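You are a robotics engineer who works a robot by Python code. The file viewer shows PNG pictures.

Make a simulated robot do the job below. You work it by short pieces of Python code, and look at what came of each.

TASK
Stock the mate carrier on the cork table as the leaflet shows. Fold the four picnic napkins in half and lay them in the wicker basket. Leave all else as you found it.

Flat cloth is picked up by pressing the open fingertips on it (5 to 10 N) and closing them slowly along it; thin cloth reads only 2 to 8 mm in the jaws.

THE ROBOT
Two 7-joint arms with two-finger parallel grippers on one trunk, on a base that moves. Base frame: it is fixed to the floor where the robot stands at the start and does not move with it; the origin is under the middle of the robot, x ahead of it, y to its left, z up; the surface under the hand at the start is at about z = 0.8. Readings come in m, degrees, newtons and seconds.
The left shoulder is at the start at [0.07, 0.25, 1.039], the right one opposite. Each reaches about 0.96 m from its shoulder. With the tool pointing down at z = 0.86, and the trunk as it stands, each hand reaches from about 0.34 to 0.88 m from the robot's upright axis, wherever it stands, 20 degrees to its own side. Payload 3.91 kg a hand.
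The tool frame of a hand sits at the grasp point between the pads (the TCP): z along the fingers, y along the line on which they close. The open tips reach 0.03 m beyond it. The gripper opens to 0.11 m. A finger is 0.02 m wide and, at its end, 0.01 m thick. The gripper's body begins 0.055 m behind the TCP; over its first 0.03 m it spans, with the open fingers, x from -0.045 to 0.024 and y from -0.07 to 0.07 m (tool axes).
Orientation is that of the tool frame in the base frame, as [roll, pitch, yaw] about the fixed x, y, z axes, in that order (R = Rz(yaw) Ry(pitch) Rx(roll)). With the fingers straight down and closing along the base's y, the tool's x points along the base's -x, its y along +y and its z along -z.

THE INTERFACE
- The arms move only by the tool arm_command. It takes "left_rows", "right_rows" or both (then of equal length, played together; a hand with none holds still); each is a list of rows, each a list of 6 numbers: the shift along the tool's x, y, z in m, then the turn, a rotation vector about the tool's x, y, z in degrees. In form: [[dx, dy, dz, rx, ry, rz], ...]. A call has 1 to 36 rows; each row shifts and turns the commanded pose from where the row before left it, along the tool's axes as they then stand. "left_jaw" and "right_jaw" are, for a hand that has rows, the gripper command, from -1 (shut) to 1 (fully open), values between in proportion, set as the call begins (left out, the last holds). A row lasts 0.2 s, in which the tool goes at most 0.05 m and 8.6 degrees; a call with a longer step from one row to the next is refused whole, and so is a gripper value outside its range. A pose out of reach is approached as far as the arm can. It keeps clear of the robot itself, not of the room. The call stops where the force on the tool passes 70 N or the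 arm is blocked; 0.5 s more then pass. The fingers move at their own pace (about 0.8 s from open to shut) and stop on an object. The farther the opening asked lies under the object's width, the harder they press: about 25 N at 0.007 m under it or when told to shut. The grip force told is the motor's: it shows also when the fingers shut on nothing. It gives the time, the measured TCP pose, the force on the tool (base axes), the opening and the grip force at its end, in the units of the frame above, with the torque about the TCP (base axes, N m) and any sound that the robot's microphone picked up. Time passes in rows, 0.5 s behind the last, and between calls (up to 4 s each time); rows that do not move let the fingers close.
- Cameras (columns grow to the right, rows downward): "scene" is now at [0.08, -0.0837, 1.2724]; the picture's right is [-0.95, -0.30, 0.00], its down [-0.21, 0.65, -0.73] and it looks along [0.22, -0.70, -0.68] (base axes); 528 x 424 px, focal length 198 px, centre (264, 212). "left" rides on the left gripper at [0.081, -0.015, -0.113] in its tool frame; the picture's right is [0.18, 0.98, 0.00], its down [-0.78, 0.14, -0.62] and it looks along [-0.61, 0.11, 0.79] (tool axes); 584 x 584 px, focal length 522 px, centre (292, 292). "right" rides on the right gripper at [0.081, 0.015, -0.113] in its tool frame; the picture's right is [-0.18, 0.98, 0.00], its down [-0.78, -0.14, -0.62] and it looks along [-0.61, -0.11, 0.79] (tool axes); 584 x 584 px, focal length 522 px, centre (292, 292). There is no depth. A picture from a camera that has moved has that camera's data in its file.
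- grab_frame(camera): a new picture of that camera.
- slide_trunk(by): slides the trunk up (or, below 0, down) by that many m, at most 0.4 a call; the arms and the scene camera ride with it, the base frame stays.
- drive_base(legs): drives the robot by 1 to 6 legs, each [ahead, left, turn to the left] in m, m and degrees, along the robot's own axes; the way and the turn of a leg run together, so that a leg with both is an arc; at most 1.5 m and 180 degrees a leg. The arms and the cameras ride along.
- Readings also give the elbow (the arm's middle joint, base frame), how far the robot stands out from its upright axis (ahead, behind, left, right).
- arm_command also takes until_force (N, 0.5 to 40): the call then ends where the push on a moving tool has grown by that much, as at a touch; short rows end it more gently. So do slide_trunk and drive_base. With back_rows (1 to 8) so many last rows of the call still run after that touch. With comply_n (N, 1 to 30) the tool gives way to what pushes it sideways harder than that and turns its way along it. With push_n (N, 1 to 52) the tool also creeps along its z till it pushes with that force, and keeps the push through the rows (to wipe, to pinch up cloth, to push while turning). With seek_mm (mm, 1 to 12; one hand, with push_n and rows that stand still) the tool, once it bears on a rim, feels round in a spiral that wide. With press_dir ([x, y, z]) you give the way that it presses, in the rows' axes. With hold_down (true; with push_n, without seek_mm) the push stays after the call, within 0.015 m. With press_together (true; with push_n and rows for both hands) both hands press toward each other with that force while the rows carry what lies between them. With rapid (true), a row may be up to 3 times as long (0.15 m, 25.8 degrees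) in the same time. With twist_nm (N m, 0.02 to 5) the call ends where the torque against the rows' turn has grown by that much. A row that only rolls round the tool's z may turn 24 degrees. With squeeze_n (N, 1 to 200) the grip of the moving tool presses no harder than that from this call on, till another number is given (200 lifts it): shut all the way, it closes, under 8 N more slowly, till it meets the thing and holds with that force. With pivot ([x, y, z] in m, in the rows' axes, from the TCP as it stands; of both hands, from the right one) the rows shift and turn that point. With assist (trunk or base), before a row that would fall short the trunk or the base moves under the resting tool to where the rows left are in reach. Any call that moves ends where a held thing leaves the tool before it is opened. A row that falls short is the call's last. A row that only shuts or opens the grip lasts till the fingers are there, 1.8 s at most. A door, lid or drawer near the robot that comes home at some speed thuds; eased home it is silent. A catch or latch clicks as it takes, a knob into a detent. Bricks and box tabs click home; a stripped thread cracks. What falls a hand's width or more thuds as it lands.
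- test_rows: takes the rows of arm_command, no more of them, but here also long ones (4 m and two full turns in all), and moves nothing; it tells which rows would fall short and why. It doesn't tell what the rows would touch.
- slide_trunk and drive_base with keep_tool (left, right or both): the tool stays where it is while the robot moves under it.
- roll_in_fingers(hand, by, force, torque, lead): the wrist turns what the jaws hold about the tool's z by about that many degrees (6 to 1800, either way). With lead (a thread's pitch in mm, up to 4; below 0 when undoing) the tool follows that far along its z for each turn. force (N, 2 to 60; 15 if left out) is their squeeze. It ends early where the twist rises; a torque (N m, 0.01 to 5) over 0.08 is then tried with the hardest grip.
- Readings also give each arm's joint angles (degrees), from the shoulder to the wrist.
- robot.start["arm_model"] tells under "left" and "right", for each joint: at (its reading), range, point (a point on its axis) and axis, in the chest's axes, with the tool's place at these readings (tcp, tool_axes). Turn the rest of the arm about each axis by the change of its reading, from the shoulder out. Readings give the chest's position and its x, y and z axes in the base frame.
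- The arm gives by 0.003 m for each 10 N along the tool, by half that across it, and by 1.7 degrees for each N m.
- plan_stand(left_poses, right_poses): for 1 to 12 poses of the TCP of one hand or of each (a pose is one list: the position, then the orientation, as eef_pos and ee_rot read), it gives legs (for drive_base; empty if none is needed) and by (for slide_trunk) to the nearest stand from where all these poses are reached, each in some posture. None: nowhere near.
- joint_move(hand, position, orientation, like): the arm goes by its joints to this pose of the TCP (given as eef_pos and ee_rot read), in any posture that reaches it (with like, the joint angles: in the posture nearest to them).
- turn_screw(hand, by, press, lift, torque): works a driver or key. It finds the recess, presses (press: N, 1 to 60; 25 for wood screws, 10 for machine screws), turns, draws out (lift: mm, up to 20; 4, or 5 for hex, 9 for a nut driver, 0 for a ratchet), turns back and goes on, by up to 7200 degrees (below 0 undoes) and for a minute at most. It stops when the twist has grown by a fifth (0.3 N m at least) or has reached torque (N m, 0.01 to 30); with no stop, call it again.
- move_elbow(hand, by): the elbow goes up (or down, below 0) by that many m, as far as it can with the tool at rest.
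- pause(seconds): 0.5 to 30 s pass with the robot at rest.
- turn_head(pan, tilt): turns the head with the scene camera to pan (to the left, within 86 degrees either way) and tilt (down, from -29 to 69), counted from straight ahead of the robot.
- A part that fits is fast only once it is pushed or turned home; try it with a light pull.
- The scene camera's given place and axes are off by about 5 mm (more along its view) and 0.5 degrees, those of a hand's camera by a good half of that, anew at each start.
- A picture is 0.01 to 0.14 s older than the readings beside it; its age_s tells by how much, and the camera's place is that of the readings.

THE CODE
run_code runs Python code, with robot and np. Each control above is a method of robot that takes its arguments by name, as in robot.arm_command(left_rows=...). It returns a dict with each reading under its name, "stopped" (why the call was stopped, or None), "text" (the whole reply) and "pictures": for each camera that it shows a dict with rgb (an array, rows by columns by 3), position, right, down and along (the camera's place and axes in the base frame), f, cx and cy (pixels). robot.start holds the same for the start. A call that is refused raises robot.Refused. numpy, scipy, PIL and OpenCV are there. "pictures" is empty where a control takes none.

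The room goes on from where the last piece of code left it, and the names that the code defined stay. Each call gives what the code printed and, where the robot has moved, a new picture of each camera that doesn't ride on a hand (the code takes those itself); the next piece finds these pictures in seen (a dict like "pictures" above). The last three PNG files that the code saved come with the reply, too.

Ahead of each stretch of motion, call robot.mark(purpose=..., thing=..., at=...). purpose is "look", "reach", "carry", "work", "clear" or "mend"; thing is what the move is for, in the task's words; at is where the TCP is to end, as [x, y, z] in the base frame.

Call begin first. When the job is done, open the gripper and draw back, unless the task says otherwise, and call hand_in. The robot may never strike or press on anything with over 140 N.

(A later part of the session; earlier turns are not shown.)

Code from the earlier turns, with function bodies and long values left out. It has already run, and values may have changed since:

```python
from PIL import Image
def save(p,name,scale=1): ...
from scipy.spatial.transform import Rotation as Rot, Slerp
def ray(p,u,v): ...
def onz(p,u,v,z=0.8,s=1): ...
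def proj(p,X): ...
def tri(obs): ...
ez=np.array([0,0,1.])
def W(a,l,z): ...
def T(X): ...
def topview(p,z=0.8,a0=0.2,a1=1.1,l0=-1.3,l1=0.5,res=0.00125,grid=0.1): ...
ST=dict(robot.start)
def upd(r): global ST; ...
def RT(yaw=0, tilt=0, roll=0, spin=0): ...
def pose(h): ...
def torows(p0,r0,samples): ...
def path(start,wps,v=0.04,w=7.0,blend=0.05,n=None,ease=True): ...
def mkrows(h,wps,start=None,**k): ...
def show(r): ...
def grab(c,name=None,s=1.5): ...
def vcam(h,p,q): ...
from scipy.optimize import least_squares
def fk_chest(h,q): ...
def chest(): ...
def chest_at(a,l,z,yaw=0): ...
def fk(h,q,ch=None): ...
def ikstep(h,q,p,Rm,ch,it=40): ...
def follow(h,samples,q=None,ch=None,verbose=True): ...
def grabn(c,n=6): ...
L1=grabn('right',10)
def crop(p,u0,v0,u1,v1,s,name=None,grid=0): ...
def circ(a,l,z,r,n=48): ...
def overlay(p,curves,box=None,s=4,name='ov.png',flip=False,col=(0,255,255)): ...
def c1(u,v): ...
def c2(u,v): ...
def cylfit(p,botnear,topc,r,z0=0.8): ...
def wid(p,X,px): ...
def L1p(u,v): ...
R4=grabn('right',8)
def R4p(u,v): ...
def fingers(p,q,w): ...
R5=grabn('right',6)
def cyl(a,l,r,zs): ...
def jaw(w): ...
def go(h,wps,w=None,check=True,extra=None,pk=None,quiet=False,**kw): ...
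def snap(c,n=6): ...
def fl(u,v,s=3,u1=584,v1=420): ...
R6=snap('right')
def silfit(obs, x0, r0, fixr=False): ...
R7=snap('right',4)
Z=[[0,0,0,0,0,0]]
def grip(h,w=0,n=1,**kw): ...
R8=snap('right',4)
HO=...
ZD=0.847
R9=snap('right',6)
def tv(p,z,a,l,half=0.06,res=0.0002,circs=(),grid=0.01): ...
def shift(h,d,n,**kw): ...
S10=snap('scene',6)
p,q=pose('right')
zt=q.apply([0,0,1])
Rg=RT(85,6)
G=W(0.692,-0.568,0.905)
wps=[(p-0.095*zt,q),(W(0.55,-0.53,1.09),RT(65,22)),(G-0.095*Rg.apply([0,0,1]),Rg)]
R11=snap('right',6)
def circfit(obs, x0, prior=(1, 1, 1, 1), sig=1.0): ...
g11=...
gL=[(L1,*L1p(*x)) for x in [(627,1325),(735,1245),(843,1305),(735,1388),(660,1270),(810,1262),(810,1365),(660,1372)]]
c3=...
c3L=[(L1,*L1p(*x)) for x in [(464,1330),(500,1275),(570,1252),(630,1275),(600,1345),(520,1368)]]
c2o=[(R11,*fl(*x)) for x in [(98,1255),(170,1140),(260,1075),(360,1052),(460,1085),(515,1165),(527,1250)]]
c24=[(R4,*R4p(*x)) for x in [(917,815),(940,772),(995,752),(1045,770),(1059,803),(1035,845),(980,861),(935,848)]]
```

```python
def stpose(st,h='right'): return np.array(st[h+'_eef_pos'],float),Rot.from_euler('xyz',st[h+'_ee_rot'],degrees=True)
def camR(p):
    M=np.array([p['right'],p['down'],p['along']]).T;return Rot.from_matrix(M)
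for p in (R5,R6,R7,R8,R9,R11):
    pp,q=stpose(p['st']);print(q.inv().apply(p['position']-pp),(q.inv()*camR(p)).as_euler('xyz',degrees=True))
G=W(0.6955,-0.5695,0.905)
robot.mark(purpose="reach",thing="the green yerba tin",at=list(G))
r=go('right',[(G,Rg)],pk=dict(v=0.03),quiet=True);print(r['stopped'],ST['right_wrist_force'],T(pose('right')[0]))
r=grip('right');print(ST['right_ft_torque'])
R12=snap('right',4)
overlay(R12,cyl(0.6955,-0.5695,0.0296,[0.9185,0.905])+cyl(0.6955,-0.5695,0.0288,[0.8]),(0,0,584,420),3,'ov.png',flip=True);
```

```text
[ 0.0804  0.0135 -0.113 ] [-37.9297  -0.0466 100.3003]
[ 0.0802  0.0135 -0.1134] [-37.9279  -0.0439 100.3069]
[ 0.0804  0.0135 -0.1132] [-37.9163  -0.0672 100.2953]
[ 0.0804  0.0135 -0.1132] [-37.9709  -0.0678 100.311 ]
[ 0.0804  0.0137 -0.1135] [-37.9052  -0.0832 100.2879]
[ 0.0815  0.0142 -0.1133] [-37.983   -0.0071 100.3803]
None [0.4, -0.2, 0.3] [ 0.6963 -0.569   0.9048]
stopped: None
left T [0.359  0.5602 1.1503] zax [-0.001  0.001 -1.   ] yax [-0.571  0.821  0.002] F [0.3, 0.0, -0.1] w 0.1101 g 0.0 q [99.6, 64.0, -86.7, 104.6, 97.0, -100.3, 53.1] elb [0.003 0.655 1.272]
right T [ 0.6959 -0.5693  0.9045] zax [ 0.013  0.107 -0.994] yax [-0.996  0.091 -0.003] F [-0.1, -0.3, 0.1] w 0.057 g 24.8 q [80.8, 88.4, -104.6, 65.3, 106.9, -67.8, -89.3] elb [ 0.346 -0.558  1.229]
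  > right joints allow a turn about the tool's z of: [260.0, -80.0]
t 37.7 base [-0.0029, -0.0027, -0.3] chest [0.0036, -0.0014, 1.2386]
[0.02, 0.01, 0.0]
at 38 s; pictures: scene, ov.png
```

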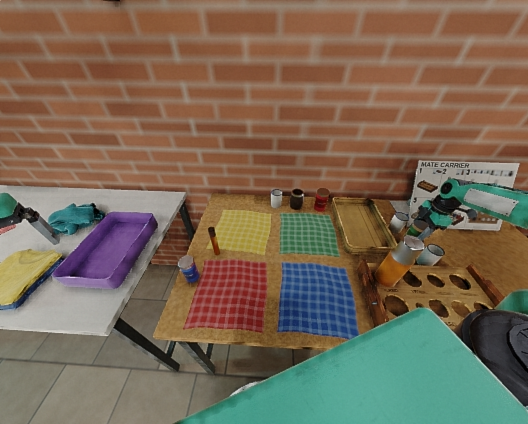

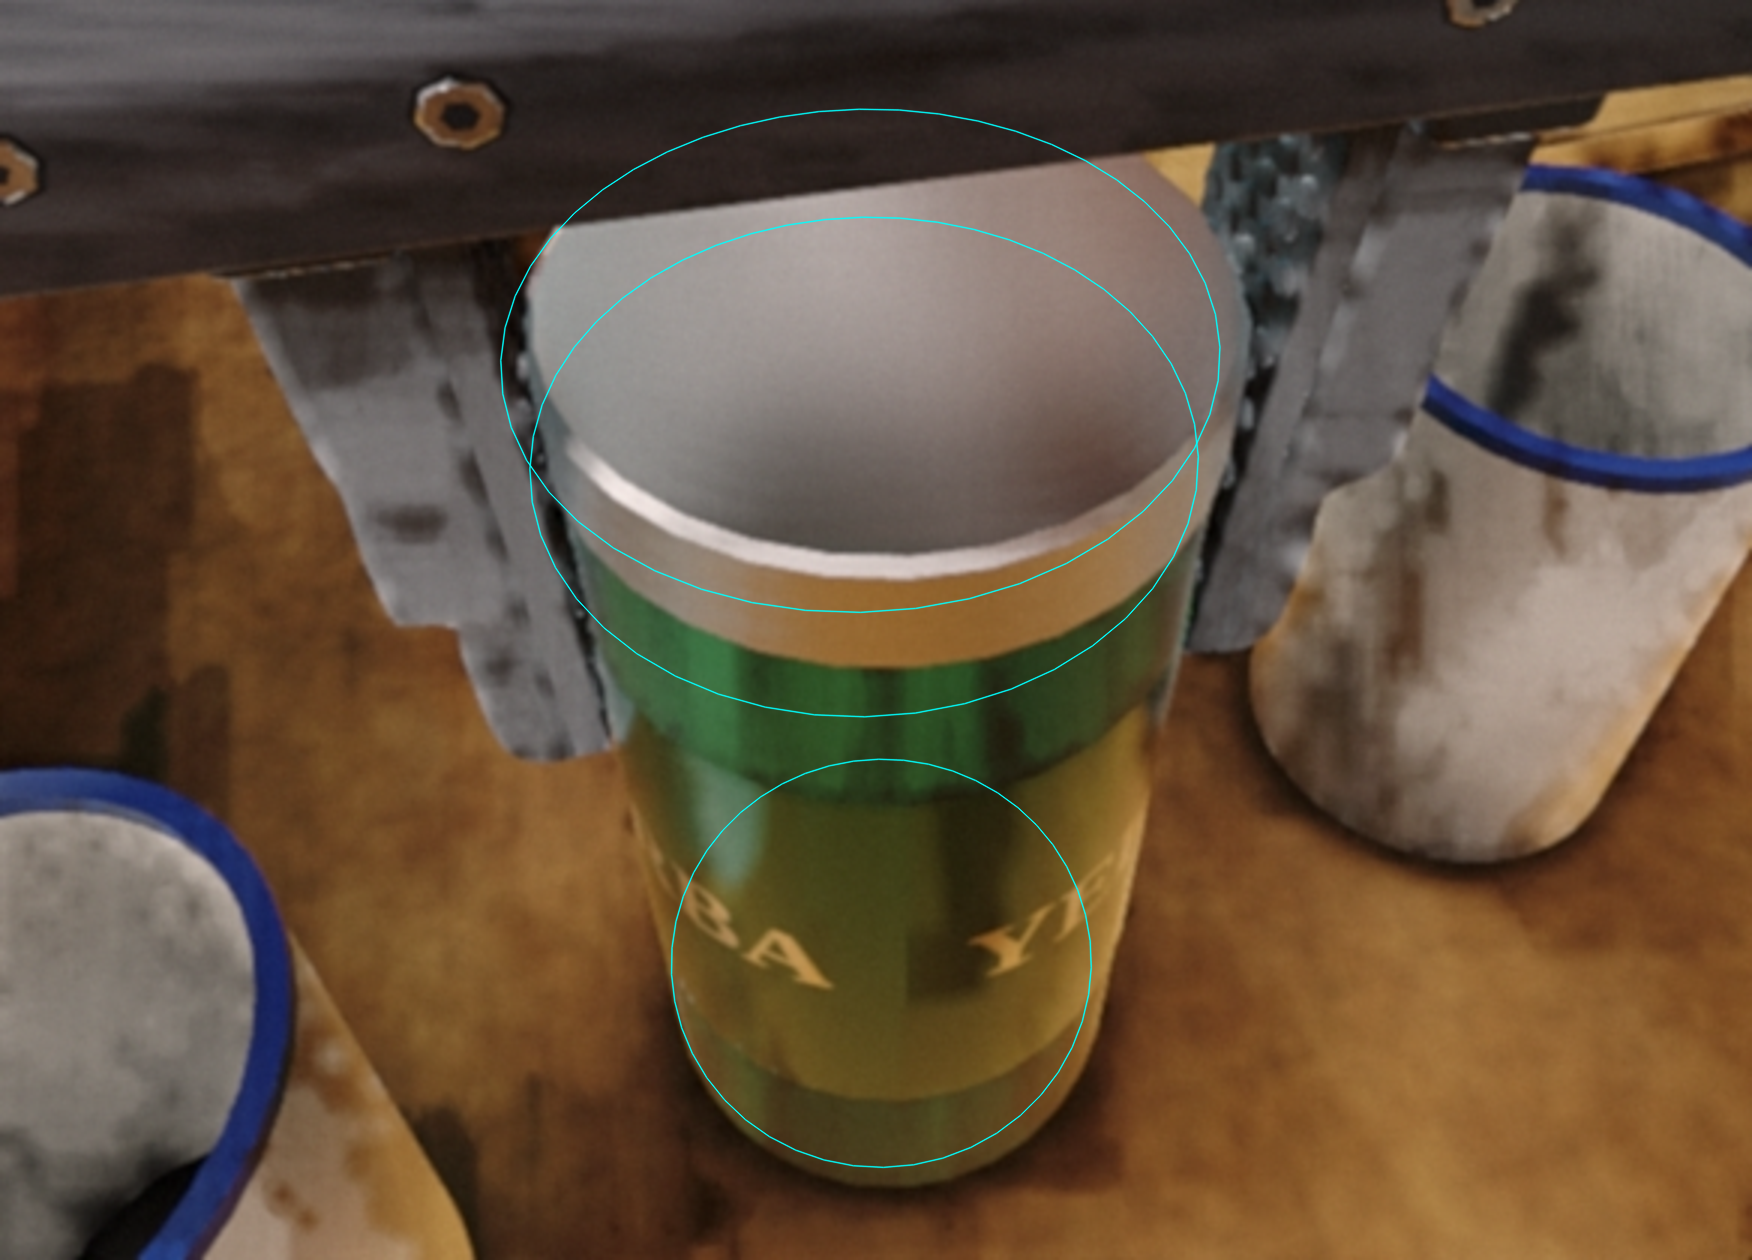

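```python
sil=[(R12,*fl(*x)) for x in [(625,780),(668,950),(690,1040),(1165,720),(1130,900),(1100,1020)]]
for rr_ in (0.0286,0.029,0.0294):
    c,res=silfit(sil,(0.697,-0.569),rr_,True)
    bot=[(R12,*fl(*x)) for x in [(705,1075),(745,1130),(810,1172),(890,1189),(975,1172),(1040,1128),(1085,1070)]]
    top=[(R12,*fl(*x)) for x in [(565,455),(650,520),(760,565),(890,580),(1020,565),(1120,525),(1210,440),(1250,320)]]
    print(rr_,c,res,circfit(bot,(*c,0.805,rr_),(1e-5,1e-5,1,1e-5)),circfit(bot,(*c,0.805,rr_),(1,1,1,1e-5)),circfit(top,(*c,0.92,rr_),(1,1,1,1e-5)))
# table height from the cup seen in two pictures
cb=[(R12,*fl(*x)) for x in [(1250,690),(1275,765),(1350,832),(1460,862),(1550,843)]]+[(R11,*fl(*x)) for x in [(1188,900),(1205,965),(1260,1020),(1350,1048),(1420,1030)]]
print(circfit(cb,(0.788,-0.554,0.8,0.026)))
ct=[(R12,*fl(*x)) for x in [(1425,408),(1500,457),(1600,487),(1700,490),(1540,165),(1650,180),(1740,225)]]
print(circfit(ct+c3,(0.788,-0.554,0.88,0.027)))
```

```text
0.0286 [ 0.6964 -0.5728] [-0.12 -0.02  0.14 -0.09  0.29 -0.21] (array([ 0.6964, -0.5728,  0.801 ,  0.0286]), 0.35) (array([ 0.6962, -0.5728,  0.801 ,  0.0286]), 0.26) (array([ 0.697 , -0.5724,  0.924 ,  0.0286]), 0.76)
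0.029 [ 0.6967 -0.5716] [-0.12 -0.02  0.14 -0.09  0.29 -0.21] (array([ 0.6967, -0.5716,  0.7981,  0.029 ]), 0.35) (array([ 0.6965, -0.5715,  0.798 ,  0.029 ]), 0.26) (array([ 0.6973, -0.5712,  0.9228,  0.029 ]), 0.76)
0.0294 [ 0.697  -0.5703] [-0.12 -0.02  0.14 -0.09  0.3  -0.21] (array([ 0.697 , -0.5703,  0.7952,  0.0294]), 0.35) (array([ 0.6969, -0.5703,  0.7951,  0.0294]), 0.26) (array([ 0.6977, -0.57  ,  0.9216,  0.0294]), 0.76)
(array([ 0.7841, -0.5578,  0.8044,  0.0262]), 0.69)
(array([ 0.787 , -0.5548,  0.8817,  0.0275]), 0.63)
at 38 s; pictures: none, as the robot has not moved
```

```python
def hold(p,a,l,z):
    # the held thing's foot, in the tool frame and in the camera frame of picture p
    pp,q=stpose(p['st']);B=W(a,l,z)
    return dict(t=q.inv().apply(B-pp),c=camR(p).inv().apply(B-p['position']),up=q.inv().apply(ez))
def foot(p,Hd): return T(p['position']+camR(p).apply(Hd['c']))
def tcp_for(Hd,a,l,z,R_): return (W(a,l,z)-R_.apply(Hd['t']),R_)
def upright(Hd,R_):
    u=R_.apply(Hd['up']);ax=np.cross(u,ez);return Rot.from_rotvec(ax)*R_
def holes(z=None): return [circ(v[0],v[1],z or ZD,v[2]) for v in HO.values()]
Hd=hold(R12,0.6965,-0.5724,0.800)
Rp=upright(Hd,RT(88,6));ha,hl,_=HO['yerba']
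p,q=pose('right')
wps=[(p+[0,0,0.10],q),tcp_for(Hd,ha+0.02,hl-0.012,0.90,Rp),tcp_for(Hd,ha,hl,0.89,Rp),tcp_for(Hd,ha,hl,0.859,Rp)]
follow('right',path(pose('right'),wps))
robot.mark(purpose="carry",thing="the green yerba tin",at=list(tcp_for(Hd,ha,hl,0.81,Rp)[0]))
r=go('right',wps,pk=dict(v=0.035,blend=0.04))
R13=snap('right',6);f=foot(R13,Hd);print(f)
overlay(R13,holes()+cyl(f[0],f[1],0.0287,[f[2]]),(0,0,584,420),3,'ov.png',flip=True);save(R13,'right.png',2.5)
```

```text
right [  88.  116. -102.  114.   91.  -74.  -68.] err 0.0002 elbow [ 0.162 -0.603  1.241]
stopped: None
left T [0.3589 0.5604 1.1501] zax [-0.001  0.001 -1.   ] yax [-0.571  0.821  0.002] F [0.0, 0.1, 0.1] w 0.1101 g 0.1 q [99.3, 63.9, -86.6, 104.5, 96.9, -100.2, 53.0] elb [0.005 0.654 1.273]
right T [ 0.5055 -0.4707  0.9647] zax [ 0.009  0.108 -0.994] yax [-0.999  0.035 -0.005] F [0.3, -0.1, -1.0] w 0.057 g 25.1 q [92.2, 116.9, -104.8, 114.1, 89.6, -76.0, -68.2] elb [ 0.156 -0.602  1.229]
  > right joints allow a turn about the tool's z of: [240.0, -100.0]
t 40.6 base [-0.0029, -0.0027, -0.3] chest [0.0028, -0.0009, 1.24]
[ 0.5062 -0.4732  0.8601]
at 41 s; pictures: scene, ov.png, right.png
```

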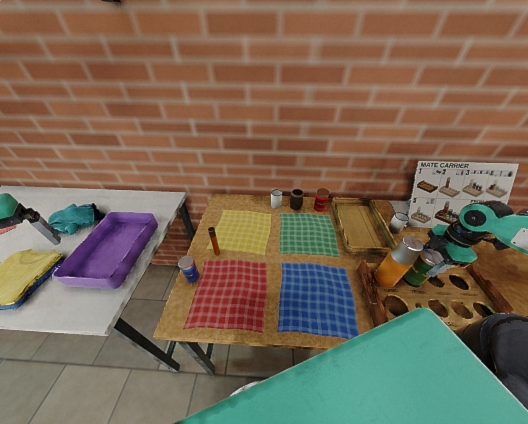

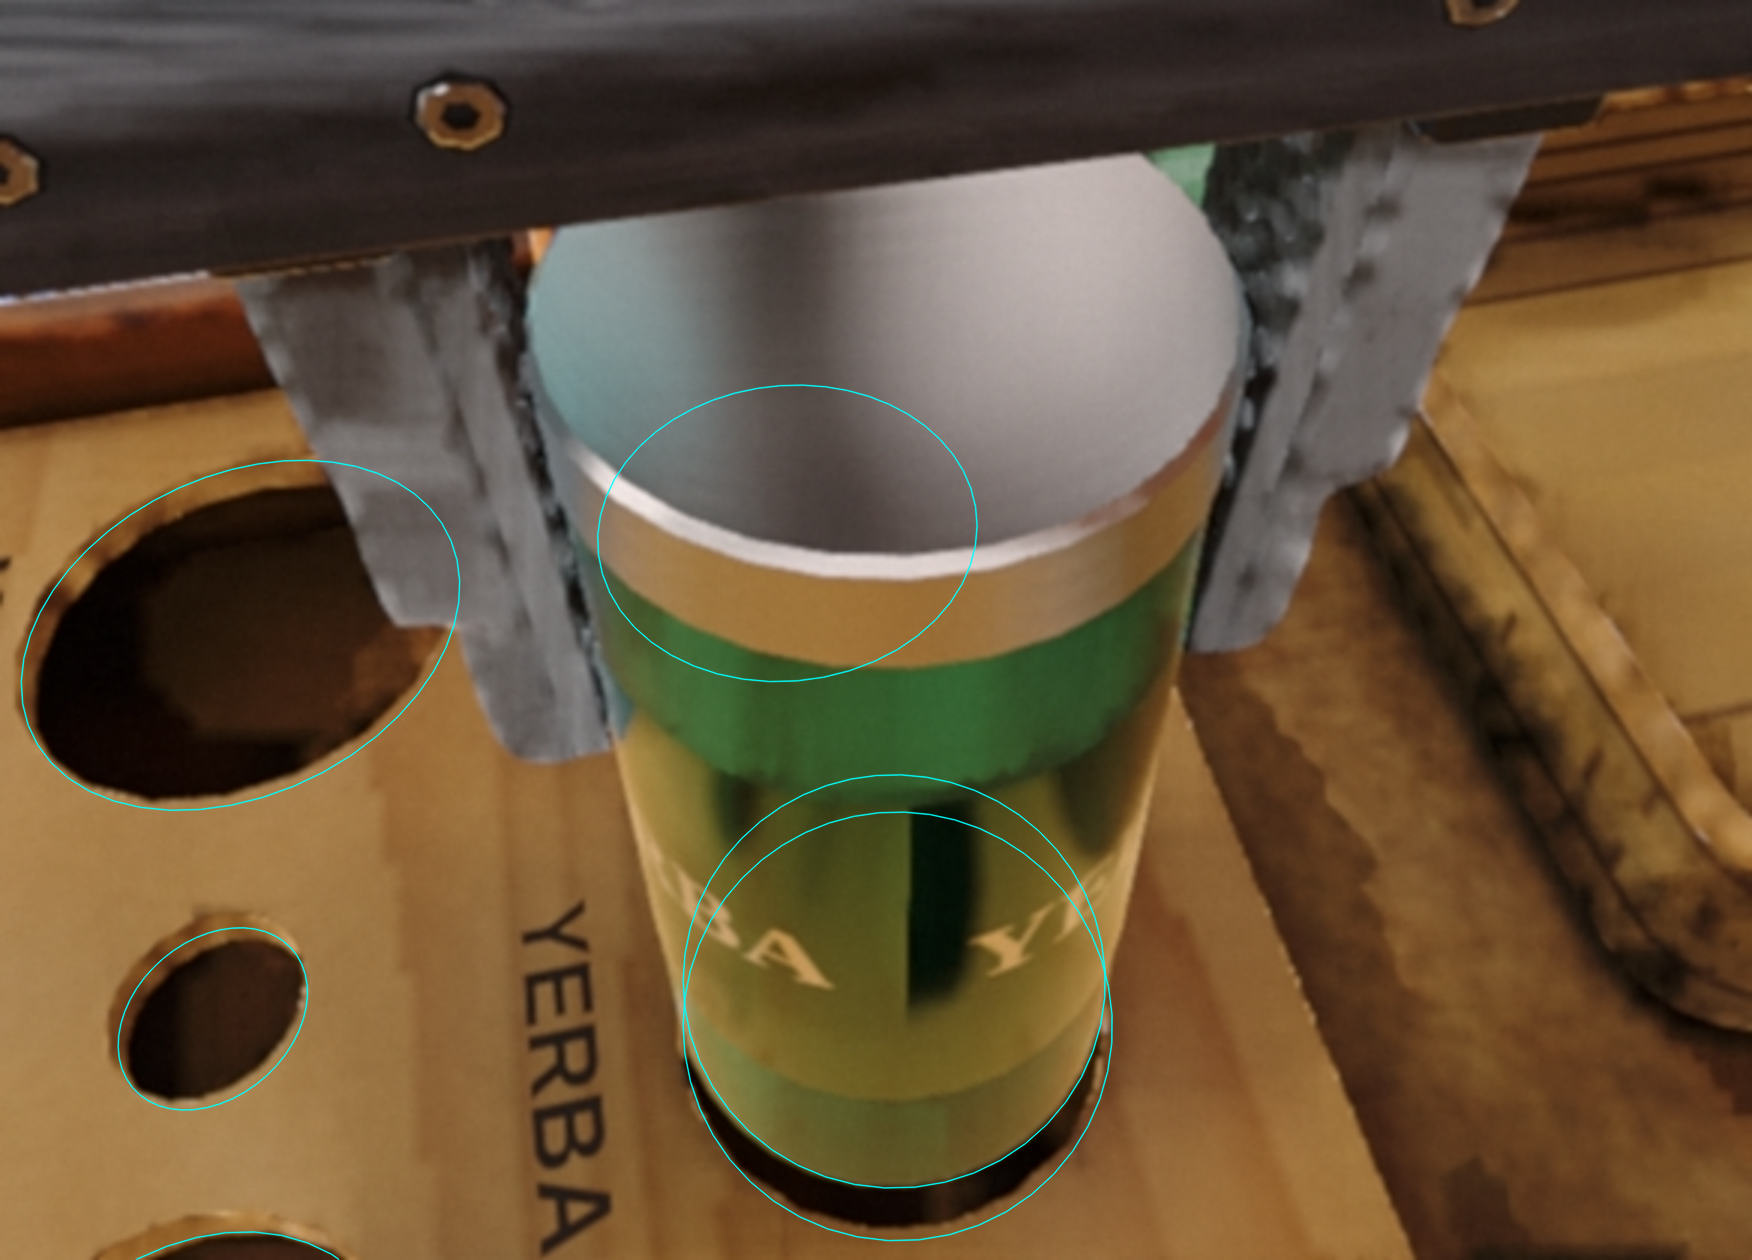

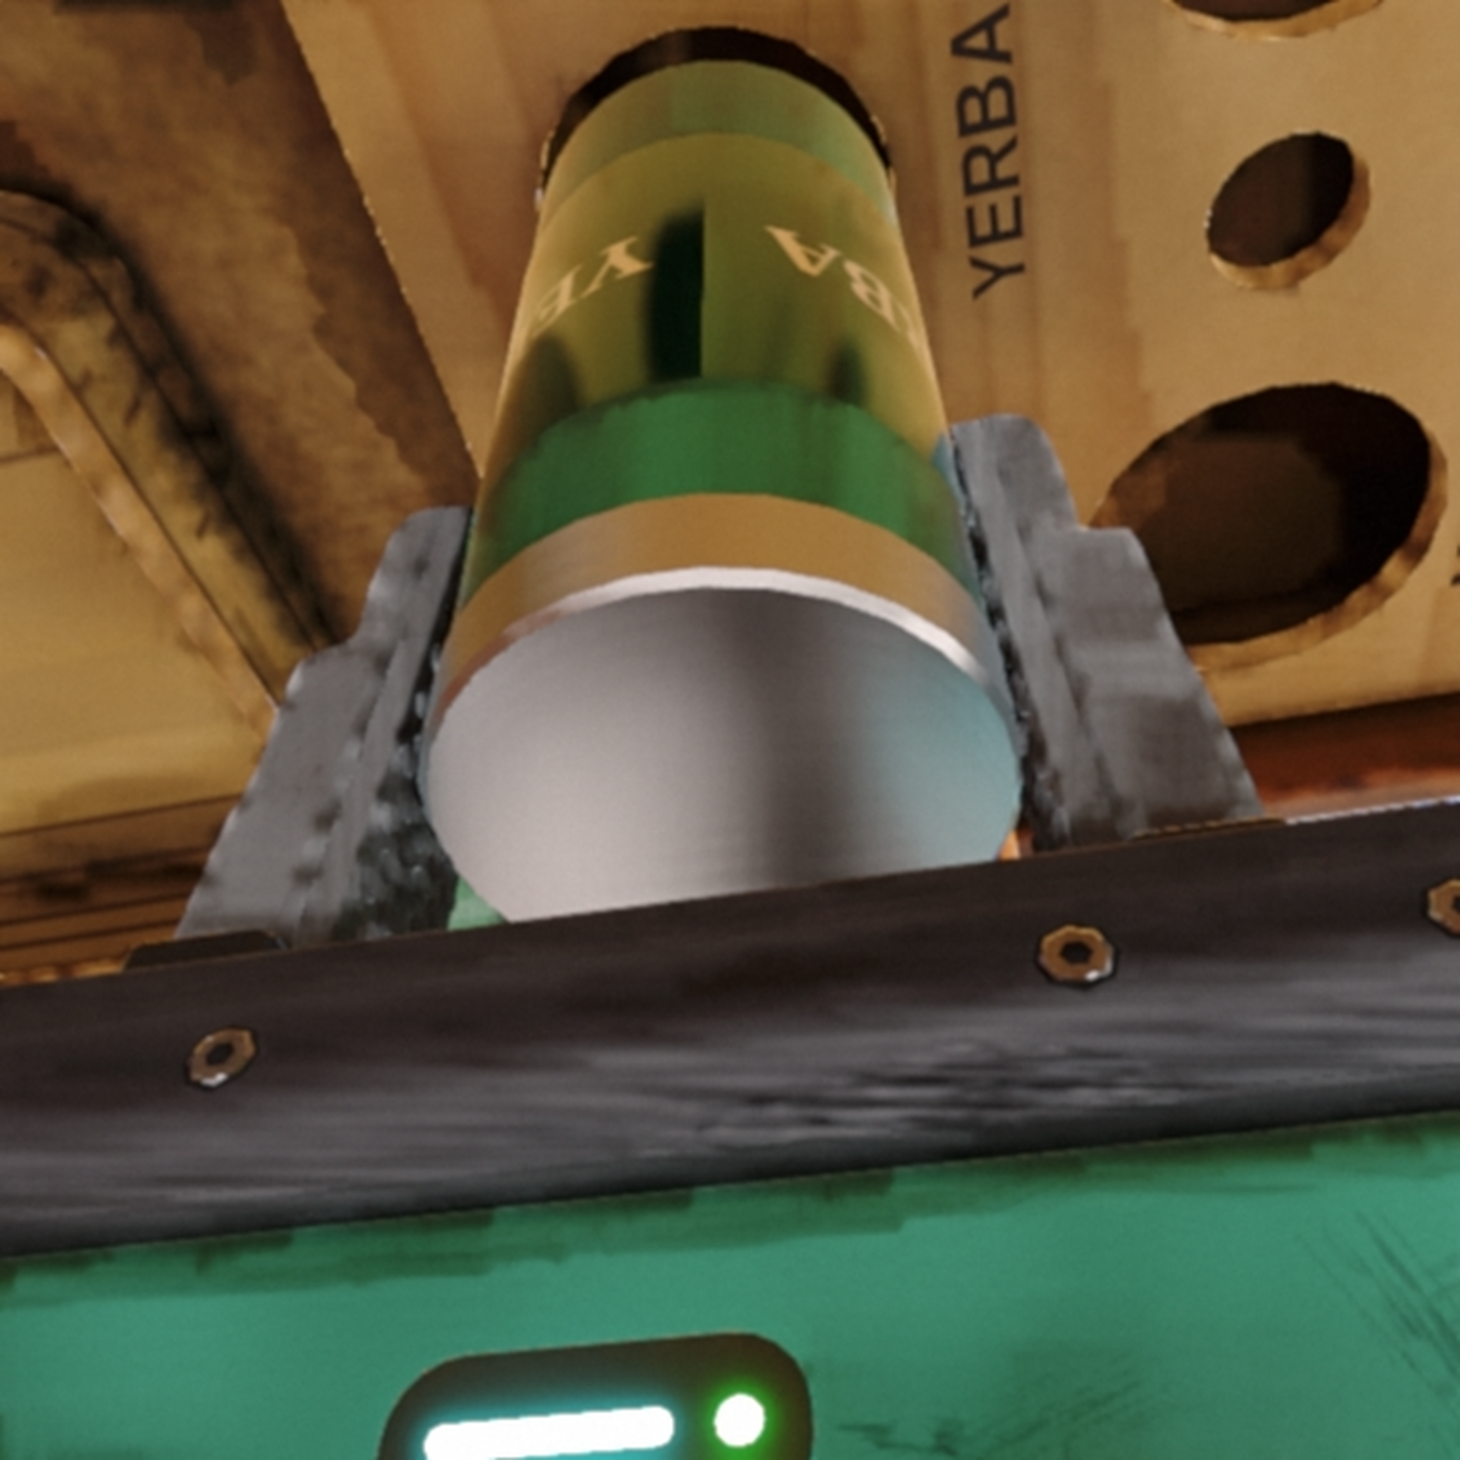

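```python
def carfit(p,pts,zs=0.002):
    def f(x):
        o=[]
        for n,L in pts.items():
            a,l,r_=HO[n];c=W(a+x[0],l+x[1],ZD+x[2])
            for u,v in L:
                X=onz(p,*fl(u,v),ZD+x[2]);o.append((np.linalg.norm(X-c)-r_-x[3])*1000/0.3)
        return np.r_[o,x[2]/zs,x[3]/0.0005]
    s=least_squares(f,[0,0,0,0],x_scale=0.001);print('carrier offset',s.x,'rms mm',np.round(np.sqrt(np.mean(s.fun[:-2]**2))*0.3,2));return s.x
x=carfit(R13,dict(yerba=[(690,1085),(730,1160),(800,1207),(890,1226),(980,1208),(1060,1150),(1100,1070)],bomb=[(110,1025),(150,950),(230,912),(290,940),(304,1000),(260,1070),(180,1101),(125,1075)],mate=[(18,690),(60,765),(165,799),(300,770),(400,690),(60,560),(180,485),(290,455)]))
d=np.array([ha+x[0]-f[0],hl+x[1]-f[1]]);print(d)
def lower(h,d,depth,first=0.006,force=4,step=0.005):
    p,q=pose(h);n=int(np.ceil((depth-first)/step))
    rows=[list(q.inv().apply(W(d[0],d[1],-first)))+[0,0,0]]+[list(q.inv().apply([0,0,-(depth-first)/n]))+[0,0,0]]*n
    r=upd(robot.arm_command(**{h+'_rows':[[float(v) for v in w] for w in rows]},until_force=force));show(r);print('torque',ST[h+'_ft_torque'],'went',T(pose(h)[0]-p));return r
if np.linalg.norm(d)<0.004:
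    r=lower('right',d,0.056,first=0.004,force=3)
    R14=snap('right',3);print(foot(R14,Hd));Image.fromarray(R14['rgb'][419::-1,::-1]).resize((1168,840)).save('ov.png')
```

```text
carrier offset [-0.0007  0.0016  0.0005  0.0001] rms mm 0.62
[-0.0005  0.0009]
stopped: stopped in row 12 (right hand): the force on the tool changed by as much as was asked; the commanded pose now lies on the row's line, as far along as the tool got
left T [0.3587 0.5604 1.15  ] zax [-0.001  0.001 -1.   ] yax [-0.571  0.821  0.002] F [-0.3, -0.2, 0.3] w 0.1101 g 0.0 q [99.5, 63.9, -86.5, 104.4, 97.0, -100.5, 53.0] elb [0.005 0.654 1.271]
right T [ 0.5051 -0.4695  0.9146] zax [ 0.007  0.11  -0.994] yax [-0.999  0.034 -0.003] F [-0.1, -0.3, 0.0] w 0.057 g 24.9 q [90.6, 114.6, -111.4, 112.0, 87.7, -68.1, -68.2] elb [ 0.17  -0.603  1.229]
  > right joints allow a turn about the tool's z of: [240.0, -100.0]
  > stopped in row 12 (right hand): the force on the tool changed by as much as was asked; the commanded pose now lies on the row's line, as far along as the tool got
t 43.6 base [-0.0029, -0.0027, -0.3] chest [0.0026, -0.0009, 1.2376]
torque [0.04, 0.0, 0.01] went [-0.0004  0.0012 -0.0501]
[ 0.506  -0.4722  0.8103]
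at 44 s; pictures: scene, ov.png
```

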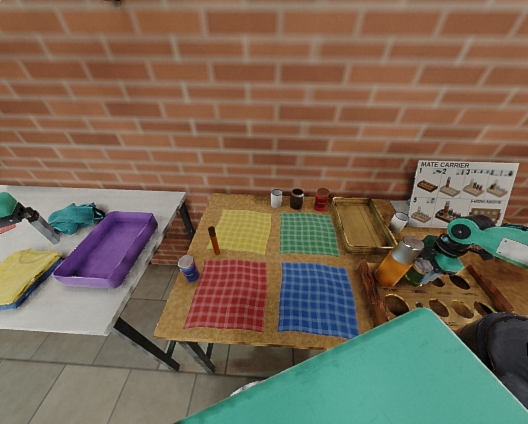

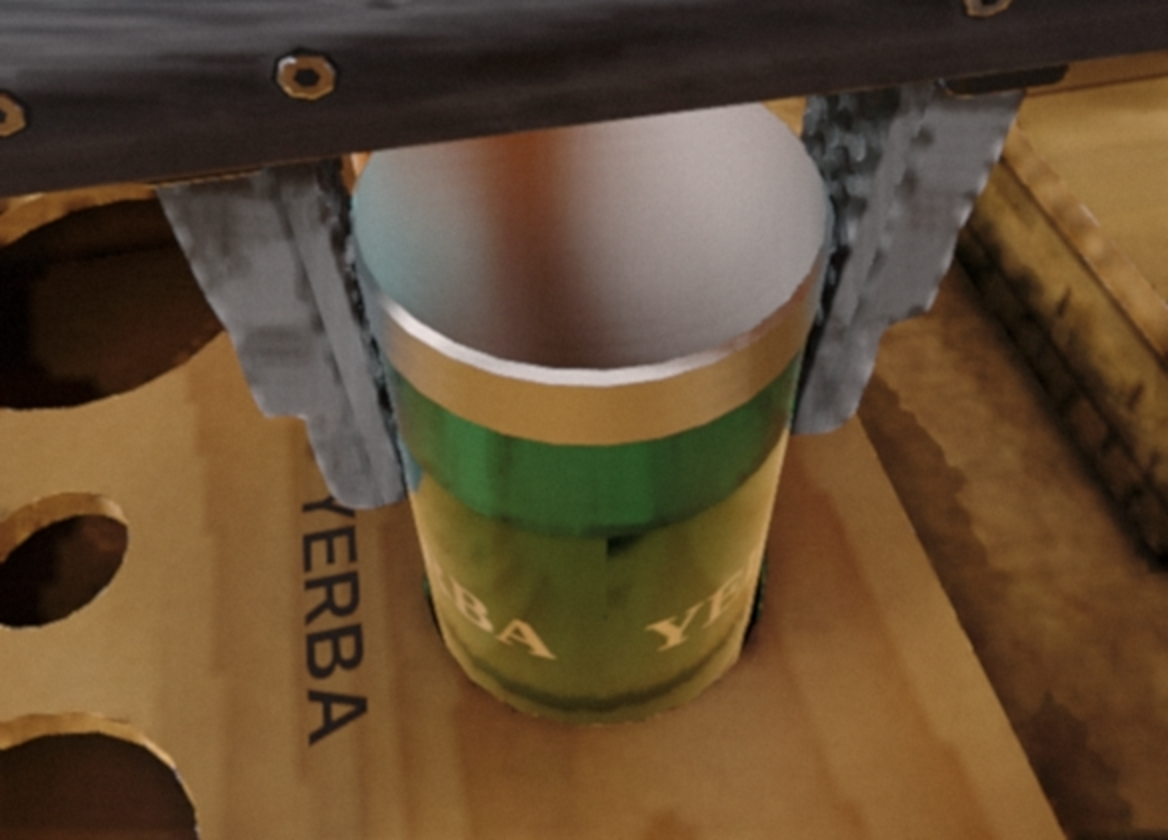

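```python
for k in HO: HO[k]=(HO[k][0]-0.0007,HO[k][1]+0.0016,HO[k][2])
def release(h,thing,w,at):
    robot.mark(purpose="clear",thing=thing,at=[float(v) for v in at])
    r=upd(robot.arm_command(**{h+'_rows':Z,h+'_jaw':jaw(w)}));print('open',ST[h+'_gripper_width'],ST[h+'_wrist_force'],r['stopped'])
p,q=pose('right');zt=q.apply([0,0,1])
Rg=RT(80,8);G=W(0.501,0.305,0.882)
wps=[(p-0.07*zt,q),(W(0.51,-0.485,1.11),q),(W(0.52,-0.33,1.12),RT(84,7)),(W(0.50,0.20,1.06),Rg),(G-0.095*Rg.apply([0,0,1]),Rg)]
s=path(pose('right'),wps,v=0.045);follow('right',s);print(len(s),robot.test_rows(right_rows=torows(p,q,s))['text'])
release('right','the green yerba tin',0.078,p-0.07*zt)
robot.mark(purpose="reach",thing="the blue sugar tin",at=list(G))
r=go('right',wps,pk=dict(v=0.045))
R15=snap('right',6)
overlay(R15,cyl(0.501,0.305,0.025,[0.8,0.898]),(0,0,584,420),3,'ov.png',flip=True);
```

```text
right [ 83.  11. -92.  89.  80. -79.  21.] err 0.0 elbow [ 0.546 -0.1    1.19 ]
25 every row is in reach
open 0.078 [0.0, -0.1, 0.2] None
stopped: None
left T [0.3582 0.5622 1.1497] zax [-0.  0. -1.] yax [-0.571  0.821  0.   ] F [0.0, -0.1, 0.5] w 0.1101 g 0.1 q [99.6, 64.1, -86.4, 104.9, 97.1, -100.6, 53.3] elb [0.003 0.655 1.271]
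right T [0.497  0.2927 0.9752] zax [ 0.022  0.137 -0.99 ] yax [-0.985  0.172  0.002] F [0.1, -0.2, 0.1] w 0.078 g 0.1 q [83.2, 11.3, -92.1, 90.0, 80.2, -79.1, 22.4] elb [ 0.547 -0.102  1.19 ]
  > right joints allow a turn about the tool's z of: [150.0, -190.0]
t 50.9 base [-0.0029, -0.0027, -0.3] chest [0.0054, 0.0019, 1.2377]
at 51 s; pictures: scene, ov.png
```

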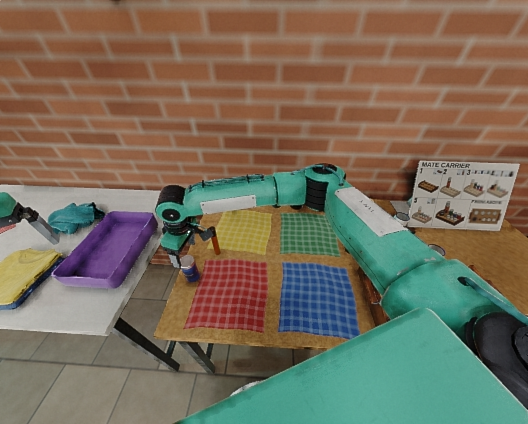

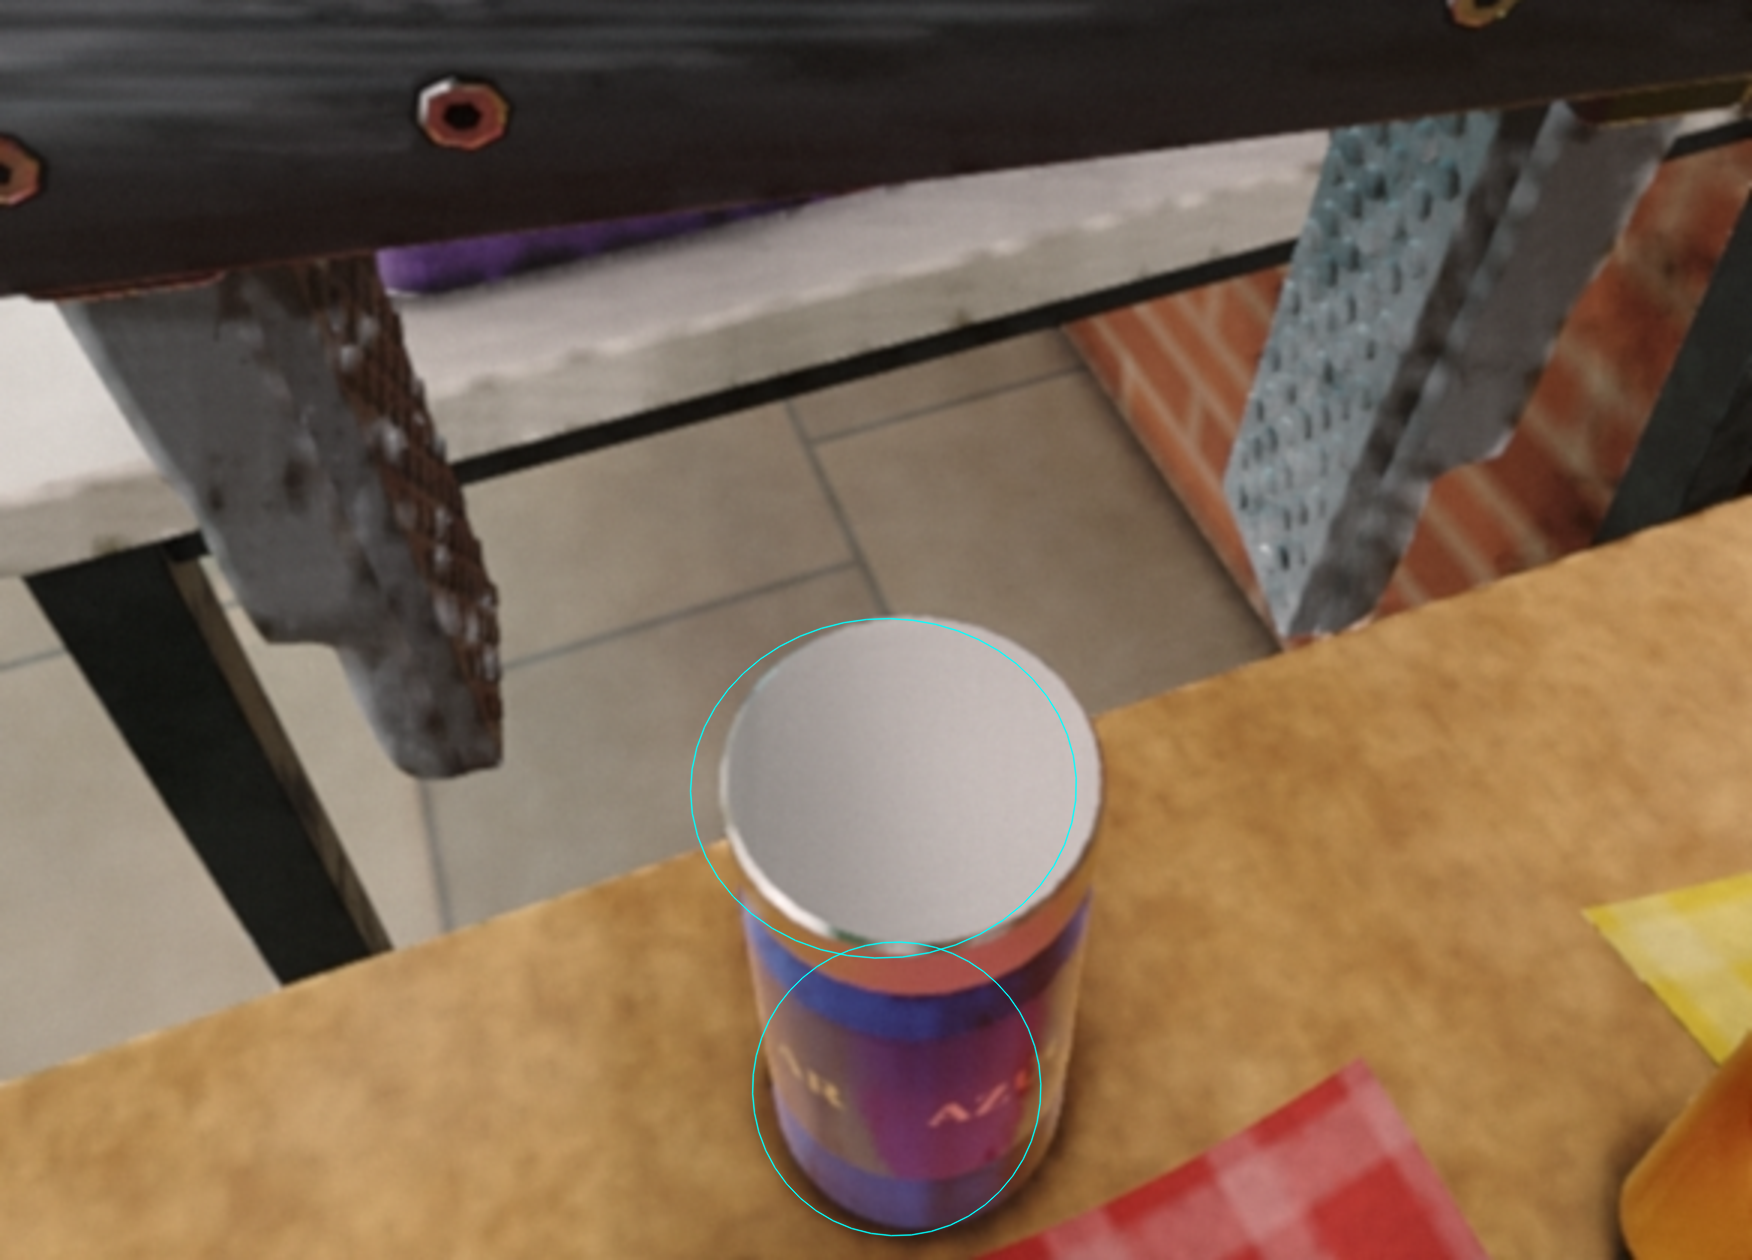

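```python
def ob(p,L): return [(p,*fl(*x)) for x in L]
top=ob(R15,[(720,785),(745,700),(820,638),(915,615),(1020,645),(1085,710),(1102,780),(1070,875),(990,938),(900,953),(800,920),(738,850)])
bot=ob(R15,[(778,1115),(800,1165),(850,1210),(915,1229),(985,1208),(1040,1160),(1062,1110)])
b,_=circfit(bot,(0.505,0.305,0.8,0.0246),(1,1,0.001,0.0003));t_,_=circfit(top,(0.505,0.305,0.9,0.0247),(1,1,1,0.0001));print(b,t_)
c=(b[:2]+t_[:2])/2
def aim(a,l,z,R_): return W(a,l,z)+R_.apply([0,0.001,0])
G=aim(c[0],c[1],0.884,Rg);print(T(G))
robot.mark(purpose="reach",thing="the blue sugar tin",at=list(G))
r=go('right',[(G,Rg)],pk=dict(v=0.03),quiet=True);print(r['stopped'],ST['right_wrist_force'],T(pose('right')[0]))
r=grip('right');print(ST['right_ft_torque'])
R16=snap('right',4)
overlay(R16,cyl(c[0],c[1],0.0246,[t_[2],0.8]),(0,0,584,420),3,'ov.png',flip=True);
```

```text
[0.5048 0.3045 0.8002 0.0248] [0.5044 0.3038 0.8989 0.0247]
[0.5036 0.3043 0.884 ]
None [0.1, -0.5, 0.3] [0.5029 0.3039 0.8838]
stopped: None
left T [0.3583 0.5623 1.1496] zax [-0.  0. -1.] yax [-0.571  0.821  0.   ] F [0.2, 0.1, 0.4] w 0.1101 g 0.1 q [99.7, 64.0, -86.4, 104.9, 97.1, -100.6, 53.3] elb [0.003 0.655 1.271]
right T [0.5035 0.3036 0.8841] zax [ 0.027  0.135 -0.991] yax [-0.986  0.169 -0.003] F [0.6, -0.2, 0.4] w 0.0489 g 25.1 q [76.6, 8.6, -96.6, 83.0, 74.6, -72.5, 19.7] elb [ 0.534 -0.088  1.143]
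  > right joints allow a turn about the tool's z of: [180.0, -190.0]
t 53.9 base [-0.0029, -0.0027, -0.3] chest [0.0055, 0.0021, 1.2373]
[-0.02, -0.01, 0.01]
at 54 s; pictures: scene, ov.png
```

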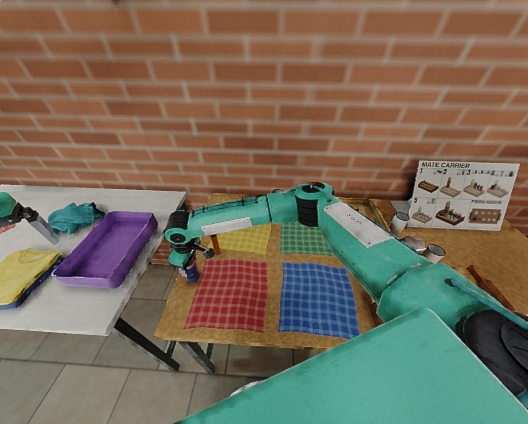

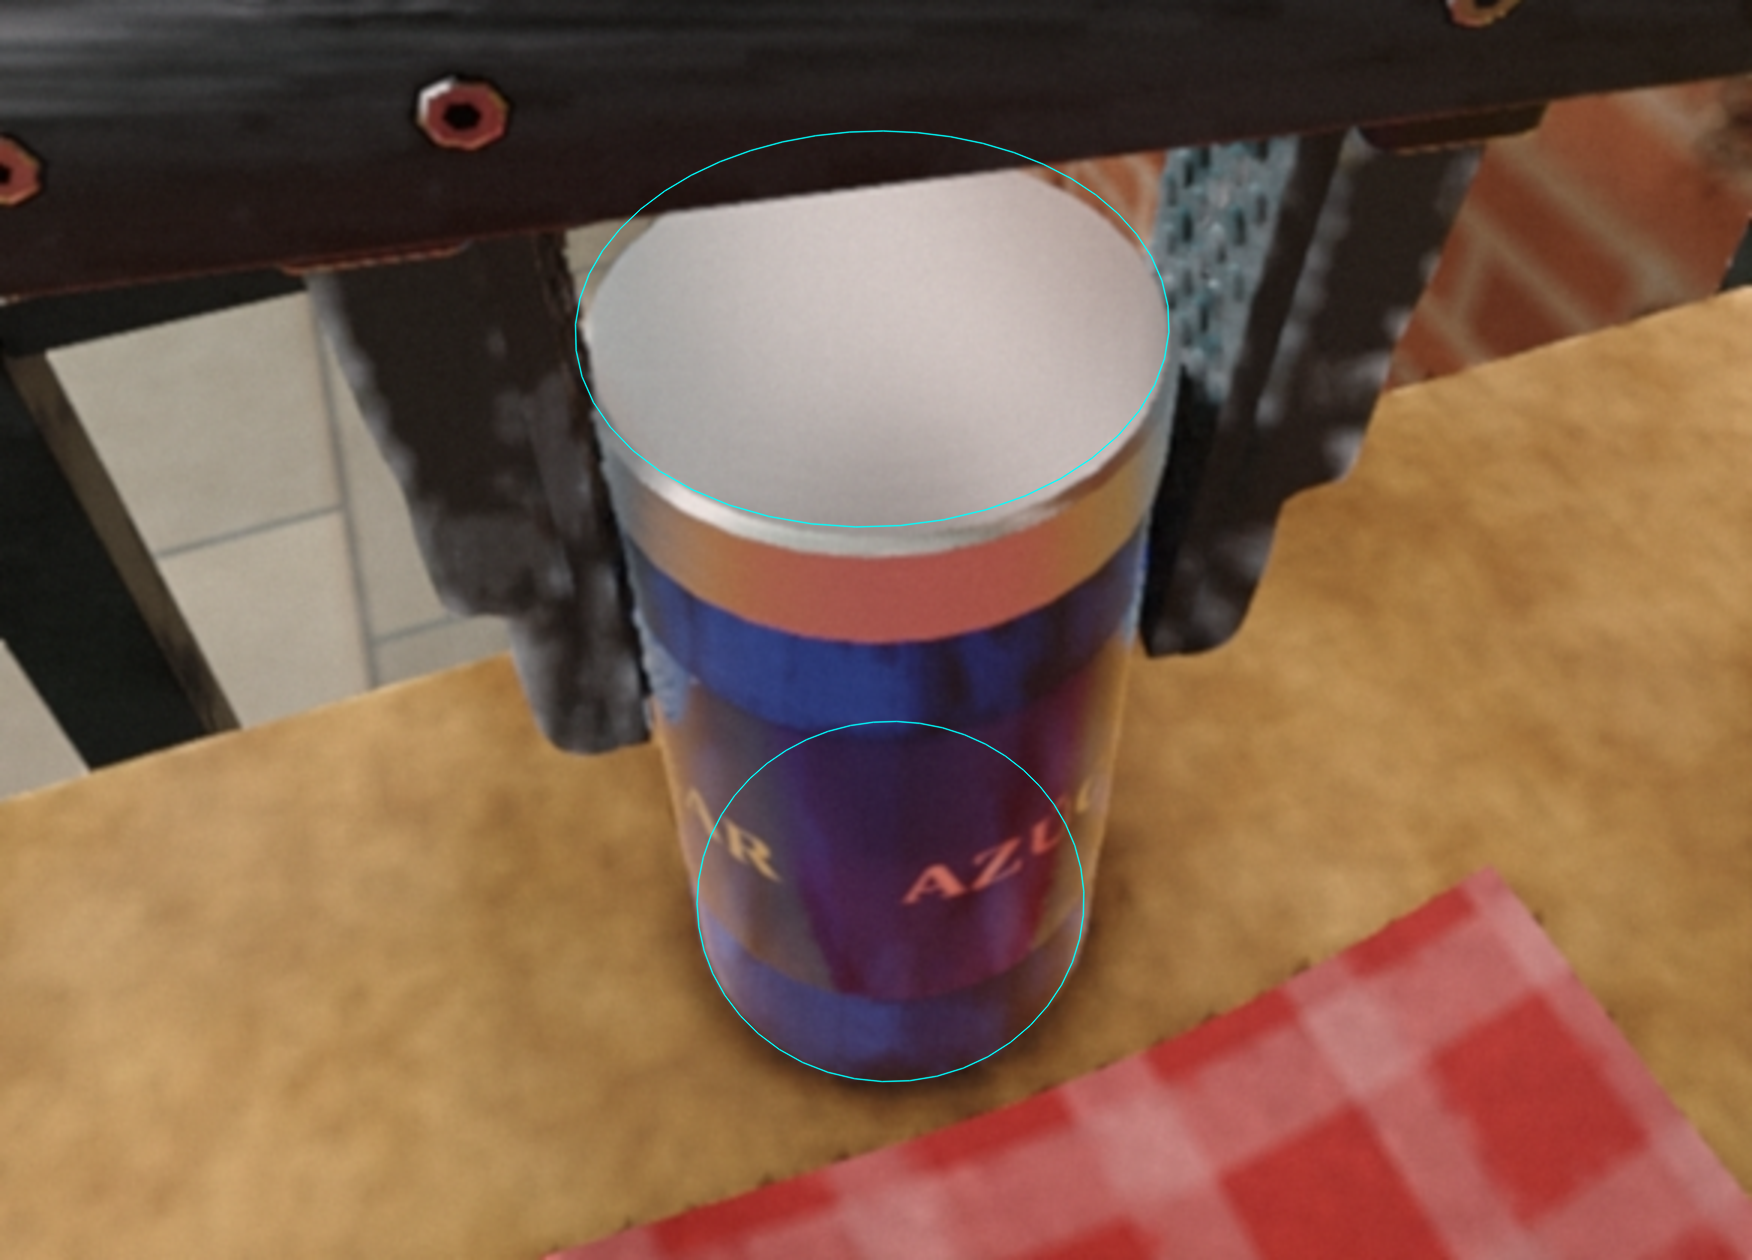

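```python
Hd=hold(R16,0.5045,0.3040,0.800)
Rp=upright(Hd,RT(90,8));ha,hl,_=HO['azucar']
p,q=pose('right')
wps=[(p+[0,0,0.05],q),tcp_for(Hd,0.505,0.12,0.98,q),tcp_for(Hd,0.51,-0.26,1.075,Rp),tcp_for(Hd,ha,-0.46,1.075,Rp),tcp_for(Hd,ha,hl,0.99,Rp),tcp_for(Hd,ha,hl,0.858,Rp)]
s=path(pose('right'),wps,v=0.044,blend=0.06);print(len(s))
qq=ST['right_joint angles']
for pp,rr_ in s:
    qq,e=ikstep('right',qq,pp,rr_.as_matrix(),None);print(np.round(T(pp+rr_.apply(Hd['t'])),3),np.round(T(fk('right',qq)[2][3]),2),round(e,3),end=' | ')
robot.mark(purpose="carry",thing="the blue sugar tin",at=list(tcp_for(Hd,ha,hl,0.81,Rp)[0]))
r=go('right',wps,pk=dict(v=0.044,blend=0.06))
R17=snap('right',6);f=foot(R17,Hd);print(f)
overlay(R17,holes()+cyl(f[0],f[1],0.0246,[f[2]]),(0,0,584,420),3,'ov.png',flip=True);
```

```text
28
[0.505 0.304 0.815] [ 0.54 -0.09  1.15] 0.0 | [0.505 0.299 0.845] [ 0.54 -0.09  1.17] 0.0 | [0.505 0.271 0.873] [ 0.55 -0.12  1.18] 0.0 | [0.505 0.236 0.898] [ 0.56 -0.15  1.2 ] 0.0 | [0.505 0.201 0.923] [ 0.56 -0.19  1.21] 0.0 | [0.505 0.166 0.948] [ 0.56 -0.23  1.23] 0.0 | [0.505 0.131 0.972] [ 0.56 -0.26  1.24] 0.0 | [0.505 0.091 0.987] [ 0.55 -0.3   1.25] 0.0 | [0.506 0.05  0.998] [ 0.54 -0.35  1.25] 0.0 | [0.506 0.008 1.008] [ 0.52 -0.39  1.25] 0.0 | [ 0.507 -0.034  1.018] [ 0.49 -0.43  1.25] 0.0 | [ 0.508 -0.076  1.029] [ 0.46 -0.47  1.26] 0.0 | [ 0.508 -0.117  1.039] [ 0.42 -0.5   1.25] 0.0 | [ 0.509 -0.159  1.05 ] [ 0.39 -0.53  1.25] 0.0 | [ 0.509 -0.201  1.06 ] [ 0.35 -0.55  1.25] 0.0 | [ 0.51  -0.242  1.07 ] [ 0.31 -0.57  1.24] 0.0 | [ 0.51  -0.285  1.075] [ 0.28 -0.58  1.24] 0.0 | [ 0.509 -0.328  1.075] [ 0.25 -0.59  1.23] 0.0 | [ 0.508 -0.371  1.075] [ 0.22 -0.59  1.23] 0.0 | [ 0.507 -0.413  1.075] [ 0.19 -0.6   1.22] 0.0 | [ 0.506 -0.455  1.071] [ 0.18 -0.6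   1.22] 0.0 | [ 0.506 -0.489  1.049] [ 0.16 -0.6   1.22] 0.0 | [ 0.506 -0.521  1.02 ] [ 0.15 -0.6   1.21] 0.0 | [ 0.506 -0.548  0.988] [ 0.14 -0.6   1.21] 0.0 | [ 0.506 -0.554  0.948] [ 0.13 -0.6   1.2 ] 0.0 | [ 0.506 -0.554  0.905] [ 0.13 -0.6   1.2 ] 0.0 | [ 0.506 -0.554  0.873] [ 0.14 -0.6   1.19] 0.0 | [ 0.506 -0.554  0.858] [ 0.14 -0.6   1.19] 0.0 | stopped: None
left T [0.3589 0.5604 1.1501] zax [-0.001  0.001 -1.   ] yax [-0.571  0.821  0.002] F [-0.2, -0.1, 0.0] w 0.1101 g 0.0 q [99.5, 63.8, -86.3, 104.3, 97.1, -100.7, 53.0] elb [0.006 0.655 1.27 ]
right T [ 0.502  -0.5539  0.9424] zax [ 0.003  0.136 -0.991] yax [-1.     0.007 -0.002] F [0.2, -0.3, -1.5] w 0.0489 g 24.8 q [89.2, 118.6, -105.3, 102.0, 95.1, -73.2, -85.0] elb [ 0.144 -0.602  1.234]
  > right joints allow a turn about the tool's z of: [260.0, -80.0]
t 60.7 base [-0.0029, -0.0027, -0.3] chest [0.0025, -0.0009, 1.2362]
[ 0.5024 -0.5534  0.8582]
at 61 s; pictures: scene, ov.png
```

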